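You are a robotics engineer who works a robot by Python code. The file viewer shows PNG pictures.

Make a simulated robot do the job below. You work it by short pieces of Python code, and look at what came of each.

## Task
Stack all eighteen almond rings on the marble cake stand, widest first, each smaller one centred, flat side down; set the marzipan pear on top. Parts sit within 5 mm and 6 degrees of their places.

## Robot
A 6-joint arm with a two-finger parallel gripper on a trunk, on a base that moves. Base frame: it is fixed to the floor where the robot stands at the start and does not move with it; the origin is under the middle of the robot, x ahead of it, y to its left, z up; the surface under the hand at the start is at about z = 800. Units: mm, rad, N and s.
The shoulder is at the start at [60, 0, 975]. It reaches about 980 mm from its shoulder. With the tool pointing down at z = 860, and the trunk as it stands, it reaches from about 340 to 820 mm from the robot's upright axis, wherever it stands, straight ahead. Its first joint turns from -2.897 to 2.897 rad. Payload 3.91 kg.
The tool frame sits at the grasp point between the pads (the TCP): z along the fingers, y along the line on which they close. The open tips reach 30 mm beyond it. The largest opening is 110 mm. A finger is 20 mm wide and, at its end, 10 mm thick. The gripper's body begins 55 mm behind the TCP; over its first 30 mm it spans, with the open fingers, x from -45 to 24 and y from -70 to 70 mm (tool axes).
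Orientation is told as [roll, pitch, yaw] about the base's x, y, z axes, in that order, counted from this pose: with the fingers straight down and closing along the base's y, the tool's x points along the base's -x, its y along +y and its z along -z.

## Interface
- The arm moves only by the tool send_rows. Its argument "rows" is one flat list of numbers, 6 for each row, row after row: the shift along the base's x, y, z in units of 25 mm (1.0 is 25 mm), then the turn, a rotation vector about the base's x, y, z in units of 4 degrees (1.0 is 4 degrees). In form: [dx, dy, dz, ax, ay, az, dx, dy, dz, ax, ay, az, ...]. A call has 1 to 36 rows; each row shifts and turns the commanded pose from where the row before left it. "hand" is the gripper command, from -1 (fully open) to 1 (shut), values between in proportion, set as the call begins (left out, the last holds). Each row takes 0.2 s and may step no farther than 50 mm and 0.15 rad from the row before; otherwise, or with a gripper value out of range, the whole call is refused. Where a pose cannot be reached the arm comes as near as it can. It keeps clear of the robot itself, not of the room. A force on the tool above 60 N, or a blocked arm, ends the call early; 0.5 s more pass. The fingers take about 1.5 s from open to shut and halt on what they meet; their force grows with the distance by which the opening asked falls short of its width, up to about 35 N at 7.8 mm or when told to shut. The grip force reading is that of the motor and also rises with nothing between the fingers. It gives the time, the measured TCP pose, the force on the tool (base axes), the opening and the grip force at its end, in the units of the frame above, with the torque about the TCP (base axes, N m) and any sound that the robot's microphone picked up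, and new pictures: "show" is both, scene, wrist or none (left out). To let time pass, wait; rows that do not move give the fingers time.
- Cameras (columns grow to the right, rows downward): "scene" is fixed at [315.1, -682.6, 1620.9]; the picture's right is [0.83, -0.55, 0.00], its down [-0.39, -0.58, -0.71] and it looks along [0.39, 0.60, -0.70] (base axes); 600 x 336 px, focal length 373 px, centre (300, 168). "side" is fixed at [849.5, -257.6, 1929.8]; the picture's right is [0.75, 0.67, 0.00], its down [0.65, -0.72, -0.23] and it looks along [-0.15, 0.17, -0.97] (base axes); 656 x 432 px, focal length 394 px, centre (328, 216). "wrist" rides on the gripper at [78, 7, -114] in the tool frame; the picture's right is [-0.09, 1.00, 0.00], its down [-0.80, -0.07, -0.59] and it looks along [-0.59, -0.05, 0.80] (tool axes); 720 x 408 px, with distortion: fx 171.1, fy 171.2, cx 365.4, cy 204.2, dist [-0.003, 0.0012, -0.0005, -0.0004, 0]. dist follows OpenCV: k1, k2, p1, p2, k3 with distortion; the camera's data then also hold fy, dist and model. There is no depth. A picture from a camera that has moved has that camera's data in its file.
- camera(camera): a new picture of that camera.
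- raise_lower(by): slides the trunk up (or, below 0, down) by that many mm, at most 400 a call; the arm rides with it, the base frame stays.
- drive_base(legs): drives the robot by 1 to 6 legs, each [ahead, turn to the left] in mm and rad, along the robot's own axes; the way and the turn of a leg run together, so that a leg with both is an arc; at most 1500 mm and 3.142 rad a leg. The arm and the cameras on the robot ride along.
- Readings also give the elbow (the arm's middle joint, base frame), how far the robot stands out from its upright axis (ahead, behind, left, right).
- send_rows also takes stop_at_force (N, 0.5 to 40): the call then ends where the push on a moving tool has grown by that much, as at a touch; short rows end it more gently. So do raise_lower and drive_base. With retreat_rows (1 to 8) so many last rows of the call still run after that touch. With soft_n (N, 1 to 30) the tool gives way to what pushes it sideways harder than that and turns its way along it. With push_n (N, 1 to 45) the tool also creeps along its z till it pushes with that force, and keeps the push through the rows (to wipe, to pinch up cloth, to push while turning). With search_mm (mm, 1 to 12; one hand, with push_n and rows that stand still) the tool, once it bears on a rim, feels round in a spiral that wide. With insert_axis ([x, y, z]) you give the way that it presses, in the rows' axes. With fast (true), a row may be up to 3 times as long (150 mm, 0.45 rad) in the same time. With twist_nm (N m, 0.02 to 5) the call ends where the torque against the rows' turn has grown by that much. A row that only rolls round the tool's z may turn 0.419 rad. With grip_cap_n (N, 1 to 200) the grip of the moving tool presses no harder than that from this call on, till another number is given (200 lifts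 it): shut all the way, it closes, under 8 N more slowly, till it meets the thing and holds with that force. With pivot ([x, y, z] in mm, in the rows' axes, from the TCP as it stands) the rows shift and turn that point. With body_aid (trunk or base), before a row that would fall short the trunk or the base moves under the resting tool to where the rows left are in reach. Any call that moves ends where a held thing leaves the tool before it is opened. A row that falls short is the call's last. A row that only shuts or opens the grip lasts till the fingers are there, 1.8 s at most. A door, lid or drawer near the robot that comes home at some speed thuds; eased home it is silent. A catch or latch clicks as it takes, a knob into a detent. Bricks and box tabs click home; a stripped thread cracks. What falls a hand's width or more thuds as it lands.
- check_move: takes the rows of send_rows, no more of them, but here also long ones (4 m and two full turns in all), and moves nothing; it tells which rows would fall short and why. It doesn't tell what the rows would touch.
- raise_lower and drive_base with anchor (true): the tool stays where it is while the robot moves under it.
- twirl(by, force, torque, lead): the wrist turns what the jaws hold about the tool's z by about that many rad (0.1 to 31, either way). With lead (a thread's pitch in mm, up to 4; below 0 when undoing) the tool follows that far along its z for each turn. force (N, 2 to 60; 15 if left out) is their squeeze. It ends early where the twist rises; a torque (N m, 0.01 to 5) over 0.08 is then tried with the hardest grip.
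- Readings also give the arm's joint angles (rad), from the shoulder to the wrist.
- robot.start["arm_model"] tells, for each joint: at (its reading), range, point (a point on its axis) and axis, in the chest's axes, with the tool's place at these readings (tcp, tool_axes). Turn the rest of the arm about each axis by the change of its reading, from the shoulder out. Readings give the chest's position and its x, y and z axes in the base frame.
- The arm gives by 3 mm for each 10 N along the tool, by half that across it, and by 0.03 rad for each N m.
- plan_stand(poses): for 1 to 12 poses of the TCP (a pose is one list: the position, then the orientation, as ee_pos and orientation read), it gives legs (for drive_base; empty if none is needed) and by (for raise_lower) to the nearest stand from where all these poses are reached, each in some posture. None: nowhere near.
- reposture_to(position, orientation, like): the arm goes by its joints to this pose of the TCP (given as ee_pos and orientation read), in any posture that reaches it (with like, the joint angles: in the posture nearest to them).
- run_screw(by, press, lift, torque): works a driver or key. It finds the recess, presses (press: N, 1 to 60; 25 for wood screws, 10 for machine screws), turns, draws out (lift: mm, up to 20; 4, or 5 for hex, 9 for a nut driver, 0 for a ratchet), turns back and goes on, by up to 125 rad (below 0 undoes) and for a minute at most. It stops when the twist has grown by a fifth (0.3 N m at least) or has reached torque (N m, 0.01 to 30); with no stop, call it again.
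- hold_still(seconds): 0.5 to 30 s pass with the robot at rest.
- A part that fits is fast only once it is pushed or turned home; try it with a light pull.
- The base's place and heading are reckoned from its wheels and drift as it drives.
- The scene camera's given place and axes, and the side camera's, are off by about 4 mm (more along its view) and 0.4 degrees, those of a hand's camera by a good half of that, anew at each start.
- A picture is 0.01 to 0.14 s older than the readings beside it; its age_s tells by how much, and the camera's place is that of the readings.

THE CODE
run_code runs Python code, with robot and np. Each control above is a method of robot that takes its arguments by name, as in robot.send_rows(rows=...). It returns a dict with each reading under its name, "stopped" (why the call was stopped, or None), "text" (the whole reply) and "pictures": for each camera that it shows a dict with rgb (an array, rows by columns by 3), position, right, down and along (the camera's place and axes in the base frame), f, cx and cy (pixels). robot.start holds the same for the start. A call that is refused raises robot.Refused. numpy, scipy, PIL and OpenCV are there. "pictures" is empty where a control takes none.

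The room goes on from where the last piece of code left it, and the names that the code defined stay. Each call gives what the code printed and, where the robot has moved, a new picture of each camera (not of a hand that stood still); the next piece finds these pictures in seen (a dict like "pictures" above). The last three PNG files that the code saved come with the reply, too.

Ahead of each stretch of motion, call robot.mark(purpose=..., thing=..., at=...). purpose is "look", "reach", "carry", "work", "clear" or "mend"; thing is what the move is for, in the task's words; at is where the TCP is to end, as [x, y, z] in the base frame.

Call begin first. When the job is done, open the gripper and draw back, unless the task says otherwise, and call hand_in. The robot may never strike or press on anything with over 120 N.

Request:
begin()

```text
The code runs in /workdir/runs/start0.
time: 0.0
ee_pos: [484.1, 75.3, 1122.8]
orientation: [0.0, 0.0, 0.0]
contact_force: [0.8, -0.4, 0.3]
moment: [-0.01, 0.0, 0.02]
opening: 110.1
grip_force: 0.1
joint angles: [-0.175, 0.059, 0.0, 1.735, 0.0, 1.347, 0.175]
elbow: [119.0, 7.9, 1373.2]
trunk travel left (down, up): [-400.0, 210.0]
robot x, y, heading: [3.3, 1.2, 0.003]
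stands out: [529.0, 260.0, 263.0, 263.0]
chest position: [0.6, 0.2, 976.0]
chest axes: [[1.0, 0.0, -0.0001], [0.0, 1.0, 0.0], [0.0001, 0.0, 1.0]]
at 0 s; pictures: scene, wrist, side
```

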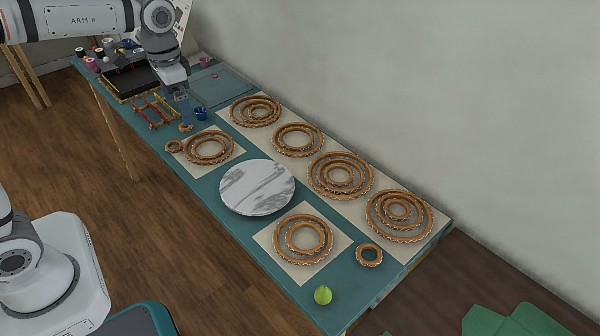

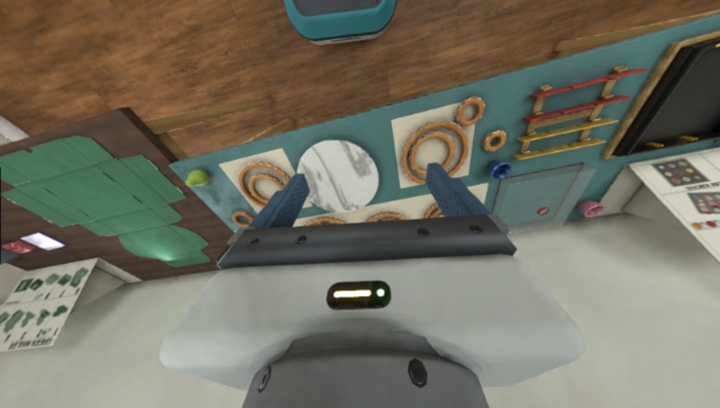

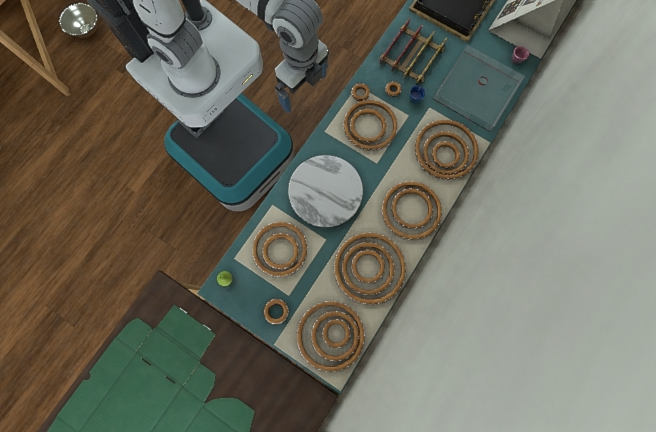

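```python
import cv2, json
from PIL import Image
print(robot.start.keys())
for k,v in robot.start.items():
    if k not in('pictures','text'): print(k,v)
for n,p in robot.start['pictures'].items():
    print(n,{k:(v if k!='rgb' else v.shape) for k,v in p.items()})
def up(img,box,s,name):
    x0,y0,x1,y1=box
    im=cv2.resize(np.ascontiguousarray(img[y0:y1,x0:x1]),None,fx=s,fy=s,interpolation=cv2.INTER_CUBIC)
    Image.fromarray(im).save(name)
P=robot.start['pictures']
up(P['side']['rgb'],(190,60,510,400),4,'side.png')
up(P['scene']['rgb'],(150,70,470,336),4,'scene.png')
up(P['wrist']['rgb'],(160,70,560,260),4,'wrist.png')
```

```text
dict_keys(['stopped', 'text', 'time', 'ee_pos', 'orientation', 'contact_force', 'moment', 'opening', 'grip_force', 'joint angles', 'elbow', 'trunk travel left (down, up)', 'robot x, y, heading', 'stands out', 'chest position', 'chest axes', 'pictures', 'arm_model'])
stopped None
time 0.0
ee_pos [484.1, 75.3, 1122.8]
orientation [0.0, 0.0, 0.0]
contact_force [0.8, -0.4, 0.3]
moment [-0.01, 0.0, 0.02]
opening 110.1
grip_force 0.1
joint angles [-0.175, 0.059, 0.0, 1.735, 0.0, 1.347, 0.175]
elbow [119.0, 7.9, 1373.2]
trunk travel left (down, up) [-400.0, 210.0]
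robot x, y, heading [3.3, 1.2, 0.003]
stands out [529.0, 260.0, 263.0, 263.0]
chest position [0.6, 0.2, 976.0]
chest axes [[1.0, 0.0, -0.0001], [0.0, 1.0, 0.0], [0.0001, 0.0, 1.0]]
arm_model {'at': [-0.17488, 0.05917, 0.0, 1.73538, -0.00017, 1.34687, 0.17488], 'range': [[-2.86234, 2.86234], [-1.46608, 2.05949], [0.0, 0.0], [0.03491, 2.56563], [-2.86234, 2.86234], [-2.00713, 2.00713], [-3.00197, 3.00197]], 'point': [[59.9, 0.0, -159.8], [59.9, 0.0, 0.2], [66.9, 1.2, 119.9], [120.4, 10.6, 397.2], [242.3, 32.2, 407.8], [483.9, 74.9, 352.0], [483.9, 74.9, 282.0]], 'axis': [[0.0001, 0.0, -1.0], [-0.174, 0.9848, 0.0], [0.0, 0.0, 0.0], [-0.174, 0.9848, 0.0], [0.9602, 0.1696, -0.2219], [-0.174, 0.9847, -0.0001], [0.0002, 0.0, -1.0]], 'slides': [False, False, False, False, False, False, False], 'tcp': [483.9, 74.9, 147.0], 'tool_axes': [[-1.0, -0.0001, -0.0002], [-0.0001, 1.0, 0.0], [0.0002, 0.0, -1.0]]}
scene {'position': array([ 315.1, -682.6, 1620.9]), 'right': array([ 0.8343, -0.5513,  0.    ]), 'down': array([-0.3864, -0.5847, -0.7133]), 'along': array([ 0.3933,  0.5951, -0.7008]), 'f': 373.2, 'cx': 300.0, 'cy': 168.0, 'age_s': 0.034, 'rgb': (336, 600, 3)}
wrist {'position': array([ 407. ,   81.1, 1235.3]), 'right': array([0.0877, 0.9961, 0.0013]), 'down': array([ 0.8008, -0.0712,  0.5947]), 'along': array([ 0.5925, -0.0511, -0.804 ]), 'f': 171.1, 'cx': 365.4, 'cy': 204.2, 'fy': 171.2, 'dist': array([-0.003 ,  0.0012, -0.0005, -0.0004,  0.    ]), 'model': 'radial', 'age_s': 0.056, 'rgb': (408, 720, 3)}
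side {'position': array([ 849.5, -257.6, 1929.8]), 'right': array([0.7452, 0.6668, 0.    ]), 'down': array([ 0.6486, -0.7249, -0.232 ]), 'along': array([-0.1547,  0.1729, -0.9727]), 'f': 394.1, 'cx': 328.0, 'cy': 216.0, 'age_s': 0.043, 'rgb': (432, 656, 3)}
at 0 s; pictures: side.png, scene.png, wrist.png
```

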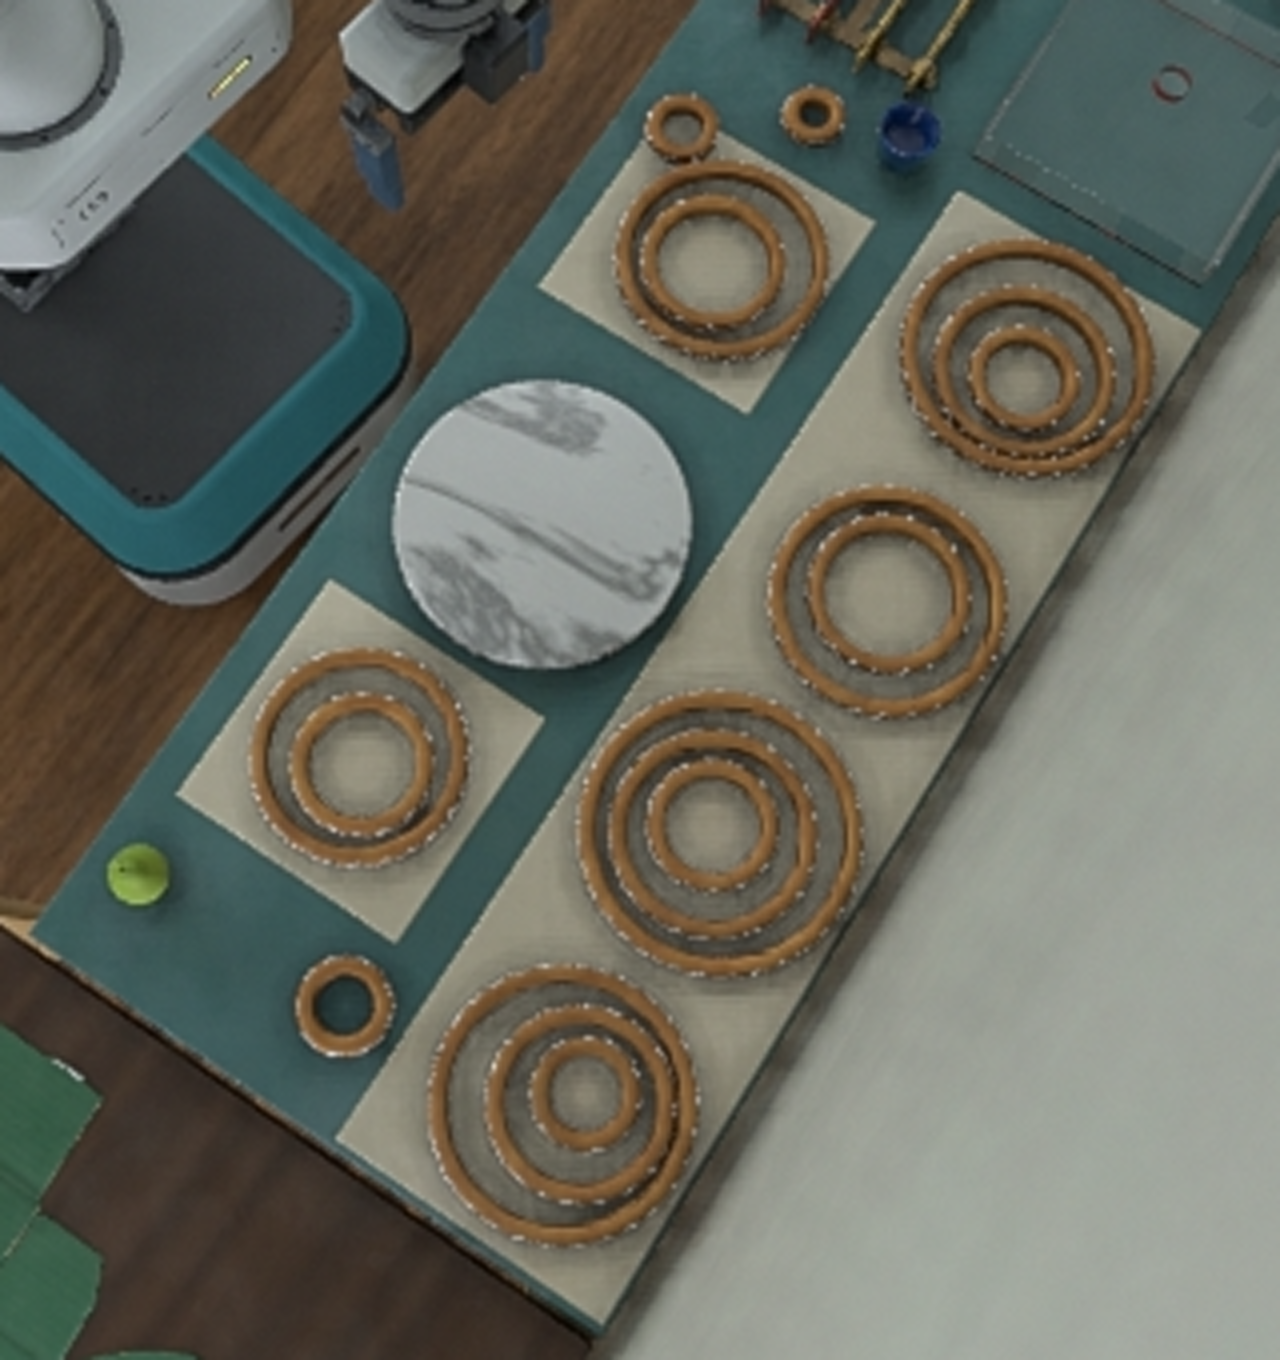

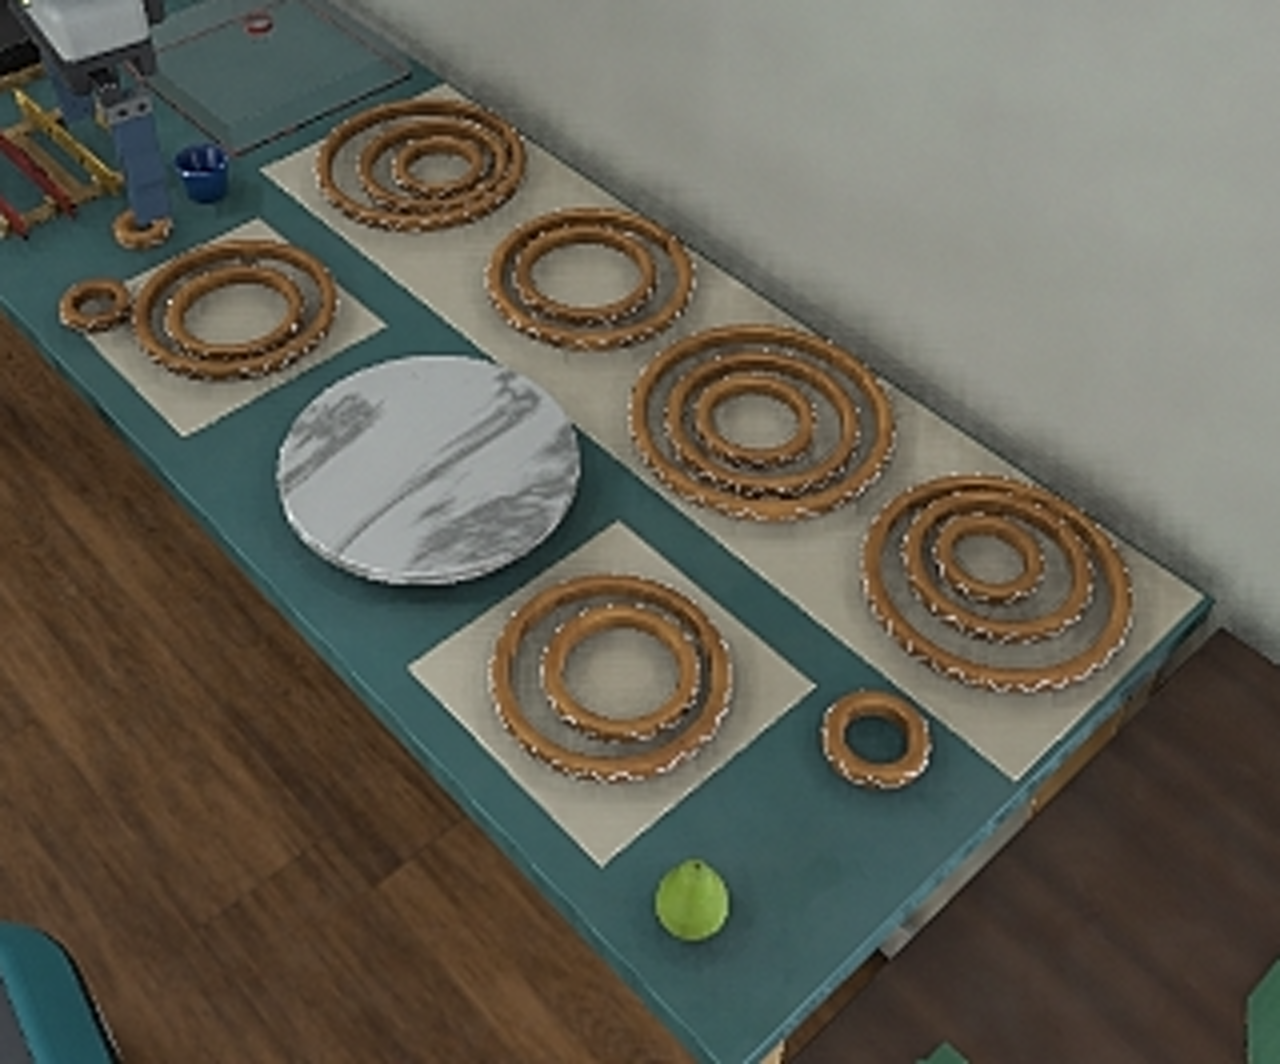

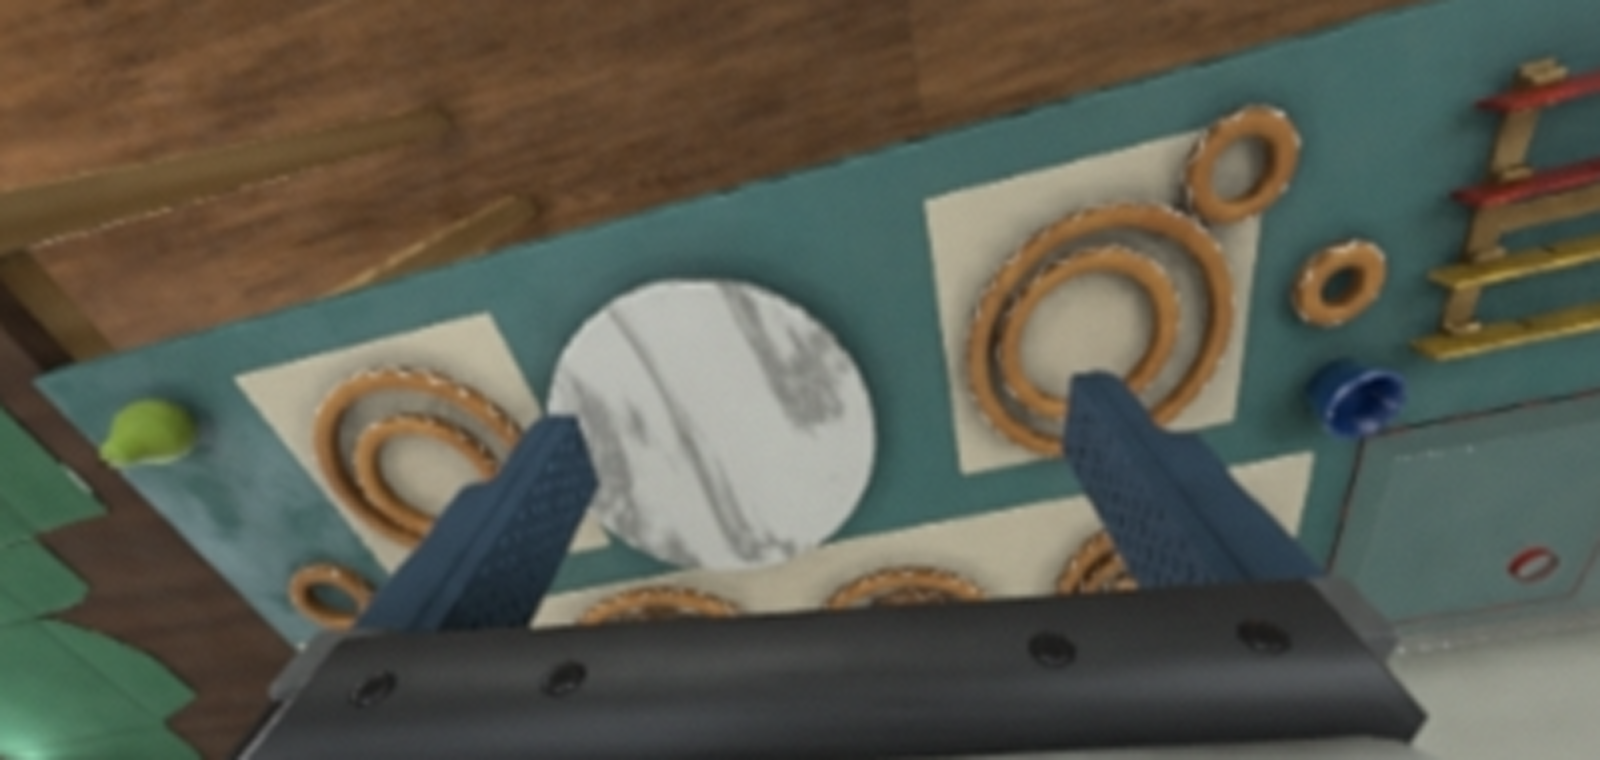

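```python
def grab(name,n=8):
    ps=[robot.camera(camera=name)['pictures'][name] for _ in range(n)]
    p=dict(ps[-1]); p['rgb']=np.mean([q['rgb'].astype(np.float32) for q in ps],0)
    p['sd']=float(np.mean(np.std([q['rgb'].astype(np.float32) for q in ps],0)))
    return p
def proj(p,X):
    X=np.asarray(X,float); d=X-p['position']
    x=d@p['right']; y=d@p['down']; z=d@p['along']
    x=x/z;y=y/z
    if 'dist' in p:
        k1,k2,p1,p2,k3=p['dist']; r2=x*x+y*y; f=1+k1*r2+k2*r2*r2+k3*r2**3
        x,y=x*f+2*p1*x*y+p2*(r2+2*x*x), y*f+p1*(r2+2*y*y)+2*p2*x*y
    return np.stack([p['cx']+p['f']*x,p['cy']+p.get('fy',p['f'])*y],-1)
def ray(p,uv):
    uv=np.asarray(uv,float)
    x=(uv[...,0]-p['cx'])/p['f']; y=(uv[...,1]-p['cy'])/p.get('fy',p['f'])
    if 'dist' in p:
        k1,k2,p1,p2,k3=p['dist']; x0,y0=x.copy(),y.copy()
        for _ in range(8):
            r2=x*x+y*y; f=1+k1*r2+k2*r2*r2+k3*r2**3
            x,y=(x0-2*p1*x*y-p2*(r2+2*x*x))/f,(y0-p1*(r2+2*y*y)-2*p2*x*y)/f
    d=x[...,None]*p['right']+y[...,None]*p['down']+p['along']
    return d/np.linalg.norm(d,axis=-1,keepdims=True)
def onz(p,uv,z):
    d=ray(p,uv); t=(z-p['position'][2])/d[...,2]
    return p['position']+d*t[...,None]
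def rect(p,x0,x1,y0,y1,z,s):
    # up = +x, left = +y
    xs=x1-np.arange(int((x1-x0)*s))/s; ys=y1-np.arange(int((y1-y0)*s))/s
    X,Y=np.meshgrid(xs,ys,indexing='ij')
    uv=proj(p,np.stack([X,Y,np.full_like(X,z)],-1)).astype(np.float32)
    return np.clip(cv2.remap(p['rgb'].astype(np.float32),uv[...,0],uv[...,1],cv2.INTER_CUBIC),0,255).astype(np.uint8)
def grid(im,x0,x1,y0,y1,s,step=50):
    im=im.copy()
    for x in range(int(np.ceil(x0/step)*step),int(x1),step):
        r=int((x1-x)*s); cv2.line(im,(0,r),(12,r),(255,255,0),1); cv2.putText(im,str(x),(14,r+4),0,0.4,(255,255,0),1)
    for y in range(int(np.ceil(y0/step)*step),int(y1),step):
        c=int((y1-y)*s); cv2.line(im,(c,0),(c,12),(255,255,0),1); cv2.putText(im,str(y),(c-12,24),0,0.4,(255,255,0),1)
    return im
S0={n:grab(n,12) for n in('side','scene','wrist')}
for n in S0: print(n,S0[n]['sd'])
for n in S0:
    Image.fromarray(grid(rect(S0[n],350,1000,-550,550,808,1.4),350,1000,-550,550,1.4)).save('r_%s.png'%n)
```

```text
side 0.7167739272117615
scene 0.7160506844520569
wrist 4.242076873779297
at 0 s; pictures: r_side.png, r_scene.png, r_wrist.png
```

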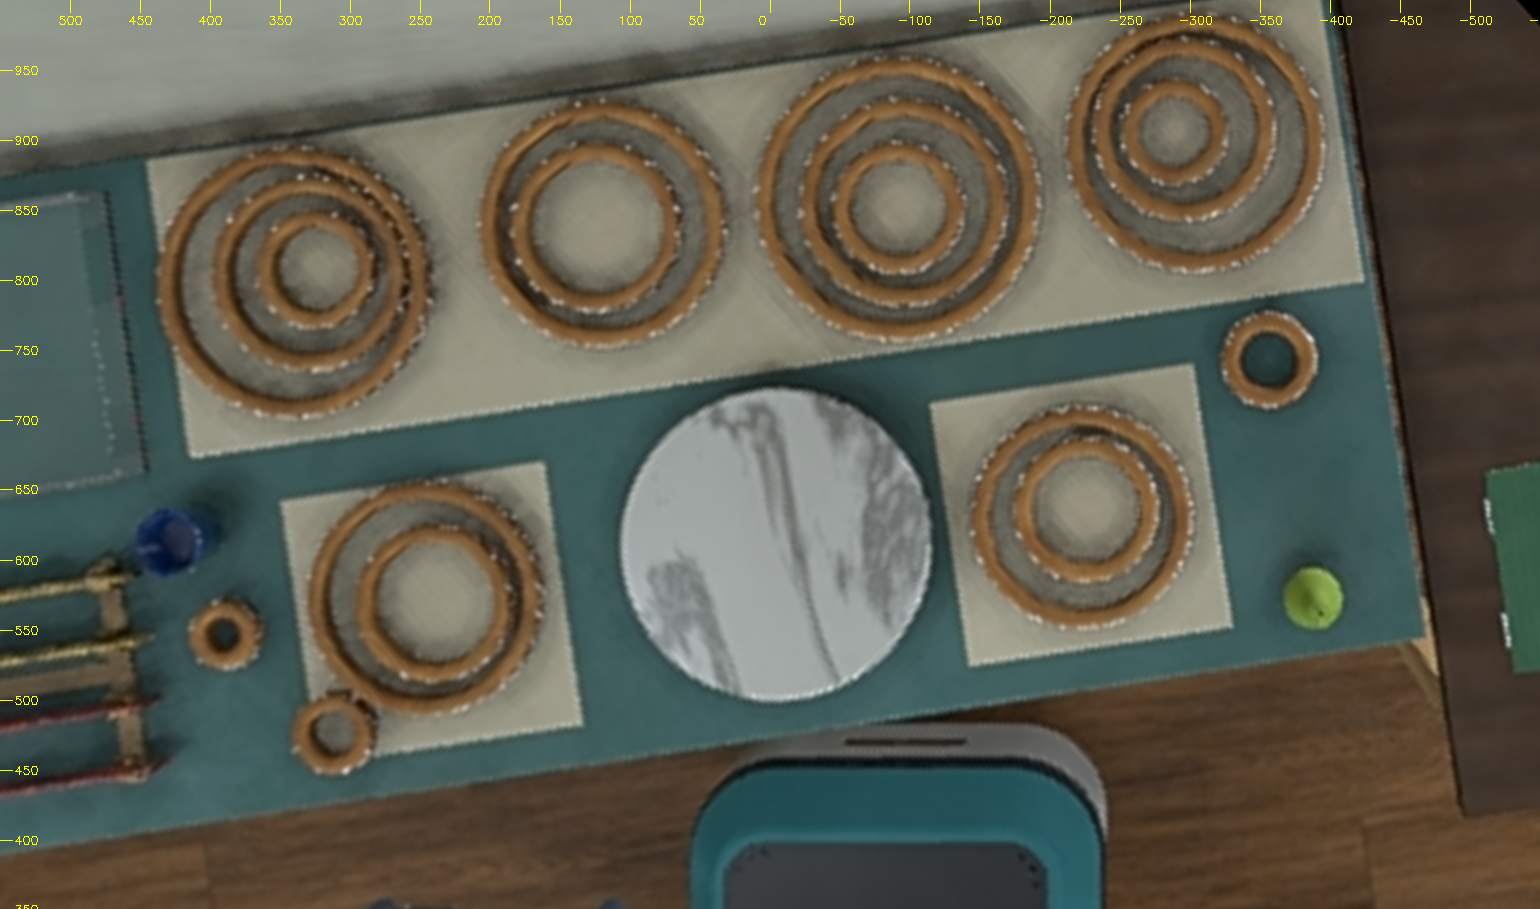

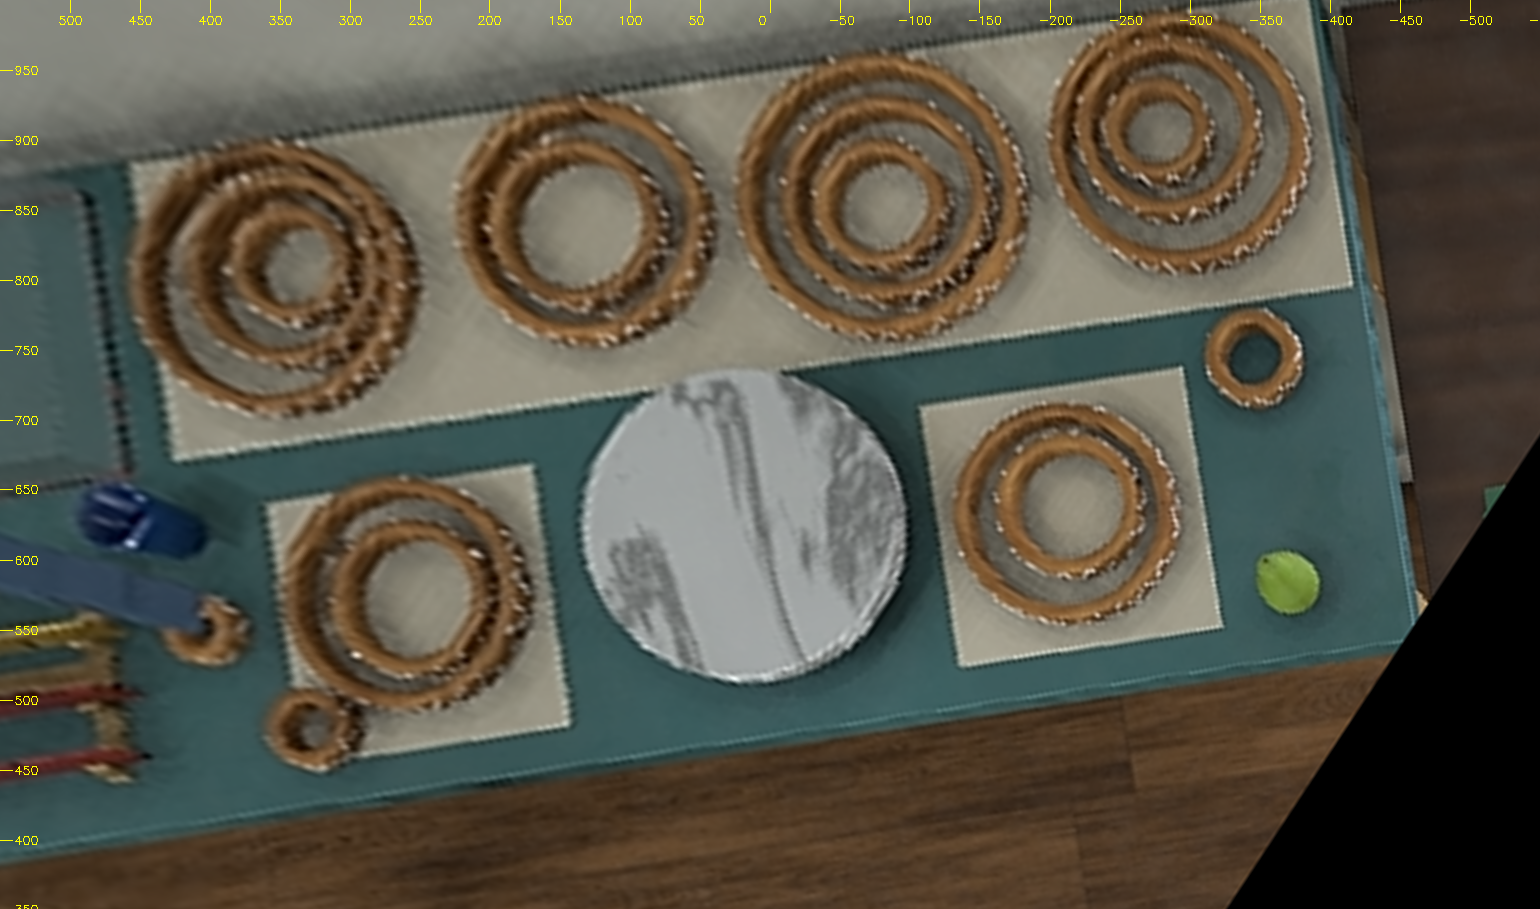

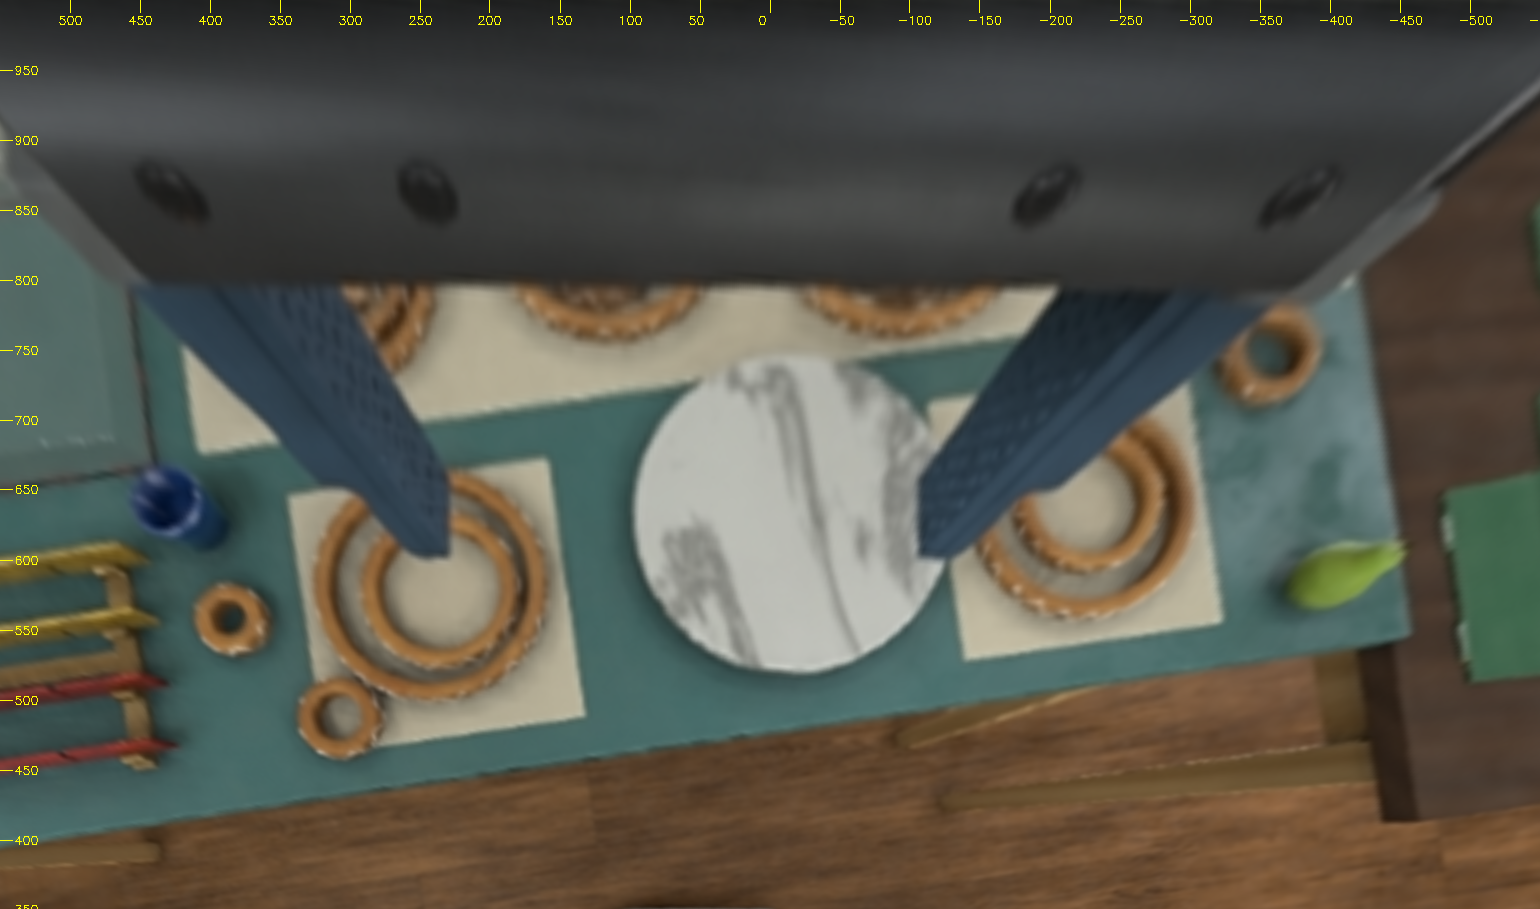

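```python
from scipy.optimize import least_squares
from scipy.spatial.transform import Rotation as Rot
from scipy.ndimage import map_coordinates, gaussian_filter1d
def adj(p,d):
    q=dict(p); R=Rot.from_rotvec(np.radians(d[3:6])).as_matrix()
    q['position']=p['position']+d[:3]
    M=np.stack([p['right'],p['down'],p['along']],1); U,_,Vt=np.linalg.svd(M); M=R@(U@Vt)
    q['right'],q['down'],q['along']=M.T
    return q
def samp(img,uv):
    if img.ndim==2: return map_coordinates(img,[uv[...,1],uv[...,0]],order=1,mode='nearest')
    return np.stack([map_coordinates(img[...,c],[uv[...,1],uv[...,0]],order=1,mode='nearest') for c in range(3)],-1)
papers0=np.array([[(642,349),(670,161),(482,134),(454,321)],[(711,-114),(739,-303),(552,-331),(524,-142)],[(885,445),(1011,-393),(799,-424),(673,414)]],float)
def paper_edges(p,papers,z,W=5,step=8):
    img=p['rgb'].astype(np.float32); out=[]
    for i in range(3):
        cen=papers[i].mean(0)
        for j in range(4):
            a,b=papers[i][j],papers[i][(j+1)%4]; L=np.linalg.norm(b-a)
            for t in np.arange(10,L-10,step):
                X=np.r_[a+(b-a)*t/L,z]; X2=np.r_[a+(b-a)*(t+1)/L,z]
                if (X-p['position'])@p['along']<30: continue
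                u=proj(p,X); tg=proj(p,X2)-u; tg/=np.linalg.norm(tg); n=np.array([-tg[1],tg[0]])
                Xi=np.r_[X[:2]+(cen-X[:2])*0.01,z]
                if n@(proj(p,Xi)-u)<0: n=-n
                if not(8<u[0]<img.shape[1]-8 and 8<u[1]<img.shape[0]-8): continue
                s=np.arange(-W,W+.01,.25)
                pr=np.mean([samp(img,u+s[:,None]*n+k*tg) for k in(-1,0,1)],0)
                lum=pr.mean(1); g=np.gradient(gaussian_filter1d(lum,2)); k=np.argmax(g)
                if k<10 or k>len(s)-11: continue
                o=pr[k-10]; q=pr[k+10]
                if not(o[1]-o[0]>15 and o[2]-o[0]>12 and abs(o[1]-o[2])<12 and q[0]>115 and 0<q[0]-q[2]<42 and abs(q[0]-q[1])<16 and q[0]-q[2]>10): continue
                w=np.clip(g[k-6:k+7],0,None)**2; s0=(s[k-6:k+7]*w).sum()/w.sum()
                out.append((i,j,*(u+s0*n)))
    return np.array(out)
E={n:paper_edges(S0[n],papers0,805,W=7) for n in S0}
for n in E: print(n,len(E[n]),sorted(set(map(tuple,E[n][:,:2].astype(int).tolist()))))
def paper_model(v):
    # v: th, then for each paper cx,cy,hx,hy
    th=v[0]; ex=np.array([np.cos(th),np.sin(th)]); ey=np.array([-np.sin(th),np.cos(th)]); o=[]
    for i in range(3):
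        cx,cy,hx,hy=v[1+4*i:5+4*i]; c=np.array([cx,cy])
        o.append([c+hx*ex+hy*ey,c+hx*ex-hy*ey,c-hx*ex-hy*ey,c-hx*ex+hy*ey])
    return np.array(o)
def paper_res(p,e,pp,z):
    i=e[:,0].astype(int); j=e[:,1].astype(int)
    a=pp[i,j]; b=pp[i,(j+1)%4]; X=onz(p,e[:,2:],z)
    t=(b-a)/np.linalg.norm(b-a,axis=1,keepdims=True); n=np.stack([-t[:,1],t[:,0]],1)
    d=((X[:,:2]-a)*n).sum(1)
    F=X.copy(); F[:,:2]-=d[:,None]*n
    u0=proj(p,F); F2=F.copy(); F2[:,:2]+=t; tg=proj(p,F2)-u0; tg/=np.linalg.norm(tg,axis=1,keepdims=True)
    du=e[:,2:]-u0
    return du[:,0]*tg[:,1]-du[:,1]*tg[:,0]
v0=np.r_[0.148,562,241,95,95,631.5,-222.5,95,95,842,10,107,424]
names=['side','scene','wrist']
def f(x):
    pp=paper_model(x[:13]); z=x[13]; r=[]
    for k,n in enumerate(names):
        d=x[14+6*k:20+6*k]
        r.append(paper_res(adj(S0[n],d),E[n],pp,z)/0.3)
        sp,sr=(4,.4) if n!='wrist' else (2,.25)
        r.append(d[:3]/sp); r.append(d[3:]/sr)
    r.append([(z-800)/10])
    return np.concatenate(r)
sol=least_squares(f,np.r_[v0,800,np.zeros(18)],loss='soft_l1')
np.set_printoptions(precision=2,suppress=True,linewidth=160)
x=sol.x; print(x[:14]); print(x[14:].reshape(3,6)); print(np.std(f(x))*.3)
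print(np.sqrt(np.diag(np.linalg.inv(sol.jac.T@sol.jac))))
PV=x[:13].copy(); ZT=x[13]; CAL={n:x[14+6*k:20+6*k].copy() for k,n in enumerate(names)}
```

```text
side 260 [(0, 0), (0, 1), (0, 2), (0, 3), (1, 0), (1, 1), (1, 2), (1, 3), (2, 2), (2, 3)]
scene 238 [(0, 0), (0, 1), (0, 2), (0, 3), (1, 0), (1, 1), (1, 2), (1, 3), (2, 1), (2, 2), (2, 3)]
wrist 158 [(0, 0), (0, 1), (0, 2), (0, 3), (1, 0), (1, 1), (1, 2), (1, 3), (2, 2), (2, 3)]
[   0.15  571.22  242.24   95.24   95.43  640.86 -222.19   95.22   95.41  908.59   20.37  166.43  425.17  801.57]
[[-1.07 -3.3  -4.59  0.15 -0.48 -0.06]
 [ 1.07 -2.35  0.81 -0.47 -0.33 -0.24]
 [-0.    1.39  0.51 -0.11 -0.22  0.16]]
0.07556068384219727
[     0.        2.28      3.11      0.49      0.52      2.15      2.47      0.47      0.48 928470.61 139509.82 938893.38      2.14      3.28      3.15
      3.58      3.81      0.15      0.14      0.19      2.85      3.66      2.62      0.07      0.1       0.19      1.81      2.46      1.89      0.07
      0.14      0.19]
at 0 s; pictures: none, as the robot has not moved
```

```python
C0={n:adj(S0[n],CAL[n]) for n in names}
def px2w(c,r): return (1000-r/1.4,550-c/1.4)
init={'Do':(897,199,142),'Dm':(903,203,104),'Di':(899,207,66),
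'Bo':(295,282,137),'Bm':(313,273,98),'Bi':(316,270,59),
'Eo':(1197,144,130),'Em':(1186,130,91),'Ei':(1176,133,52),
'Co':(604,224,124),'Cm':(597,226,85),
'Ao':(426,597,118),'Am':(433,604,78),
'Fo':(1084,517,111),'Fm':(1087,510,72),
's3':(1270,359,49),'s2':(334,733,42),'s1':(226,633,37)}
RN=list(init)
def orange(img):
    img=img.astype(np.float32); s=img.sum(-1)+10
    return (img[...,0]-img[...,2])/s
for n in('side','scene'):
    o=orange(S0[n]['rgb'])
    q=dict(C0[n]); q['rgb']=np.repeat(np.clip((o+0.05)*600,0,255)[...,None],3,-1)
    Image.fromarray(grid(rect(q,420,1020,-450,470,809,1.7),420,1020,-450,470,1.7)).save('o_%s.png'%n)
up(S0['wrist']['rgb'].astype(np.uint8),(385,85,525,200),10,'w.png')
```

```text
at 0 s; pictures: o_side.png, o_scene.png, w.png
```

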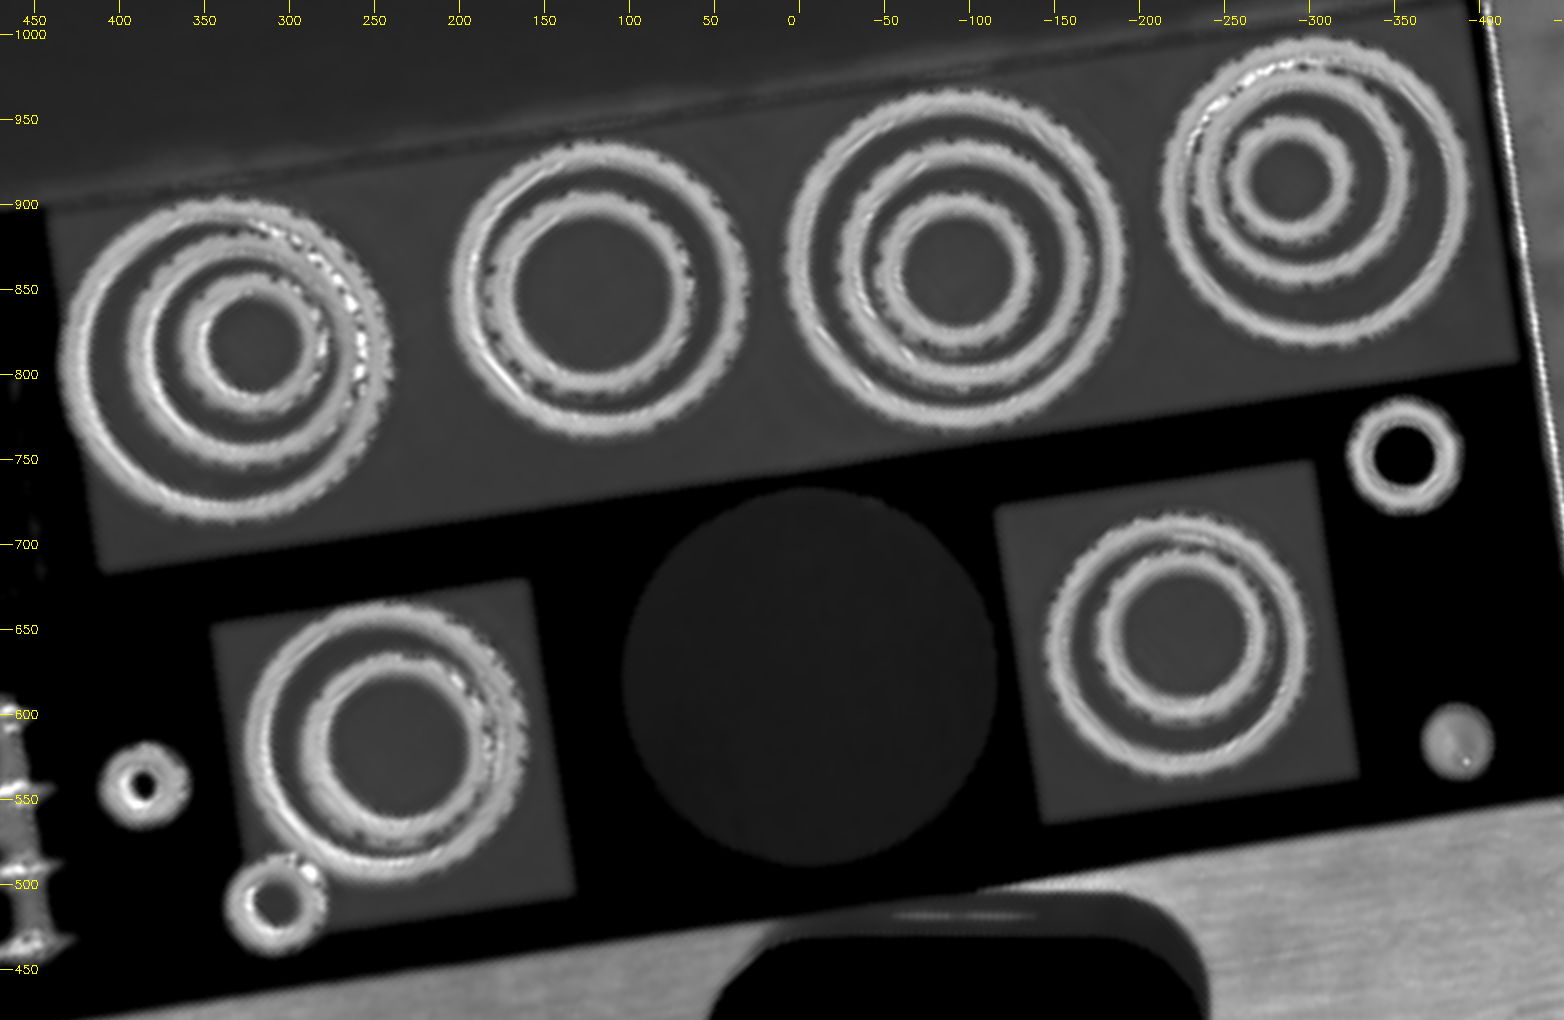

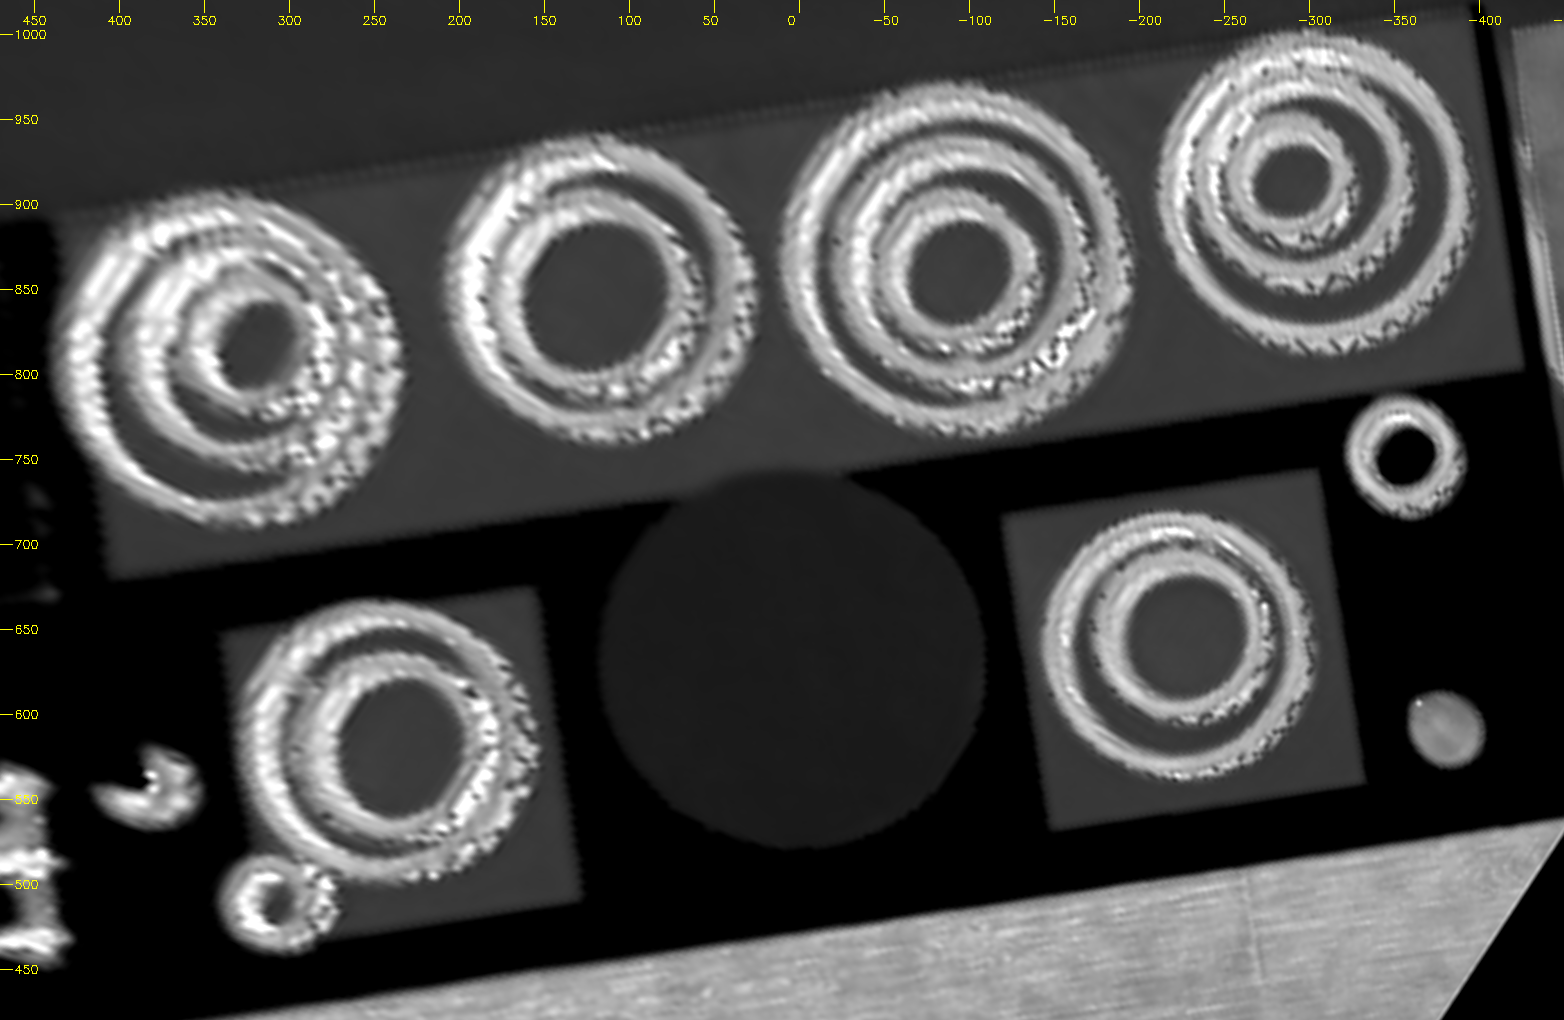

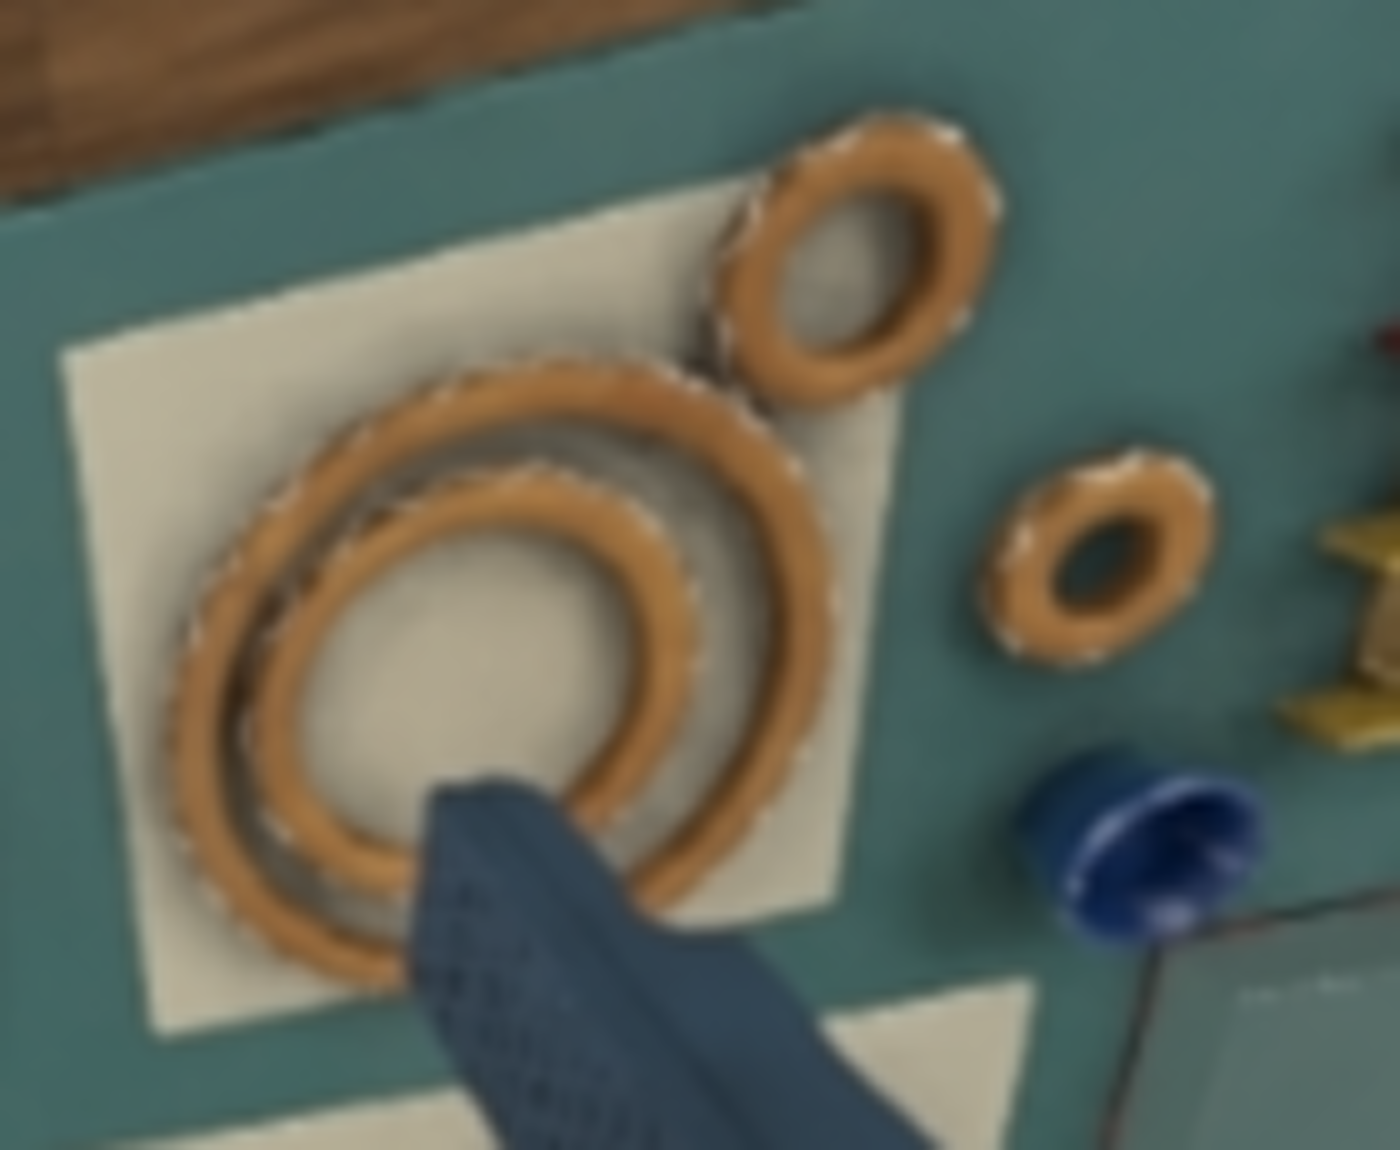

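```python
def prof(h,w,n=9):
    t=np.linspace(0,1,n)
    # flat bottom, rounded shoulders
    zz=np.r_[0,0.12,0.3,0.5,0.65,0.78,0.88,0.95,1.0]
    hw=np.r_[0.85,0.97,1,1,0.95,0.83,0.66,0.48,0.25]
    return zz*h,hw*w
def ring_sd(o,d,c,R,z0,h,w):
    zz,hw=prof(h,w)
    t=((z0+zz)[None,:]-o[2])/d[:,2:3]
    X=o[0]+d[:,0:1]*t-c[0]; Y=o[1]+d[:,1:2]*t-c[1]
    e=np.hypot(X,Y)-R
    return np.maximum((e-hw).min(1),(-e-hw).min(1))
def inpoly(X,poly):
    s=np.ones(len(X),bool)
    for j in range(4):
        a,b=poly[j],poly[(j+1)%4]
        s&=((b[0]-a[0])*(X[:,1]-a[1])-(b[1]-a[1])*(X[:,0]-a[0]))<0
    return s
PP=paper_model(PV)
rings={k:np.array([px2w(v[0],v[1])[0]+9,px2w(v[0],v[1])[1]-1,v[2]/1.4-8]) for k,v in init.items()}
def pixset(p,rings,z,marg=14):
    H,W=p['rgb'].shape[:2]; u,v=np.meshgrid(np.arange(W),np.arange(H)); uv=np.stack([u,v],-1).reshape(-1,2).astype(float)
    d=ray(p,uv); ok=d[:,2]<-0.2; uv=uv[ok]; d=d[ok]
    X=p['position']+d*((z-p['position'][2])/d[:,2])[:,None]
    m=np.zeros(len(uv),bool)
    for r in rings.values(): m|=np.abs(np.hypot(X[:,0]-r[0],X[:,1]-r[1])-r[2])<marg+8
    return uv[m],d[m]
data={}
for n in('side','scene'):
    p=C0[n]; uv,d=pixset(p,rings,809)
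    col=p['rgb'][uv[:,1].astype(int),uv[:,0].astype(int)]
    o=orange(col); X=onz(p,uv,ZT)
    pap=inpoly(X,PP[0])|inpoly(X,PP[1])|inpoly(X,PP[2])
    bg=np.where(pap,np.median(o[pap&(o<0.1)]),np.median(o[(~pap)&(o<-0.05)]))
    fg=np.percentile(o[o>0.18],40)
    m=np.clip((o-bg)/(fg-bg),0,1)
    keep=~((col[:,2]-col[:,1])>8)
    keep&=X[:,0]<(890+(445-X[:,1])*0.149)+0
    data[n]=(uv[keep],d[keep],m[keep]); print(n,keep.sum(),fg,bg.min(),bg.max())
def fr(x,cams=('side','scene')):
    h,w=x[:2]; r=[]
    for n in cams:
        uv,d,m=data[n]; o=C0[n]['position']; sd=np.full(len(uv),50.)
        X=o+d*((809-o[2])/d[:,2])[:,None]
        for i in range(18):
            c=x[2+3*i:5+3*i]; s=np.abs(np.hypot(X[:,0]-c[0],X[:,1]-c[1])-c[2])<30
            sd[s]=np.minimum(sd[s],ring_sd(o,d[s],c,c[2],ZT,h,w))
        r.append(1/(1+np.exp(np.clip(sd/0.9,-30,30)))-m)
    return np.concatenate(r)
x0=np.r_[15,7.5,np.concatenate([rings[k] for k in RN])]
sol=least_squares(fr,x0,loss='soft_l1',f_scale=0.3,max_nfev=30)
x=sol.x; print(x[:2])
rings={k:x[2+3*i:5+3*i].copy() for i,k in enumerate(RN)}
order=sorted(RN,key=lambda k:-rings[k][2])
for k in order: print(k,rings[k])
print(np.diff([rings[k][2] for k in order]))
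```

```text
side 24766 0.22538699 -0.10746917 0.05161856
scene 16386 0.23215413 -0.11033287 0.053868756
[14.83  6.38]
Do [867.36 -91.59  93.3 ]
Bo [808.08 338.18  88.9 ]
Eo [ 906.67 -303.46   84.32]
Co [849.8  117.98  79.97]
Ao [583.67 244.65  75.08]
Fo [ 640.28 -222.27   70.78]
Dm [864.82 -96.32  66.6 ]
Bm [814.26 326.    62.06]
Em [ 916.32 -295.87   57.44]
Cm [847.43 122.33  53.45]
Am [580.64 236.72  49.14]
Fm [ 646.4  -225.54   44.12]
Di [861.06 -92.4   39.75]
Bi [818.06 321.07  35.53]
Ei [ 914.91 -288.71   30.72]
s3 [ 752.21 -355.58   26.27]
s2 [488.64 308.19  21.85]
s1 [558.   386.07  17.03]
[-4.4  -4.59 -4.35 -4.89 -4.29 -4.19 -4.54 -4.62 -3.99 -4.31 -5.02 -4.38 -4.21 -4.82 -4.44 -4.42 -4.82]
at 0 s; pictures: none, as the robot has not moved
```

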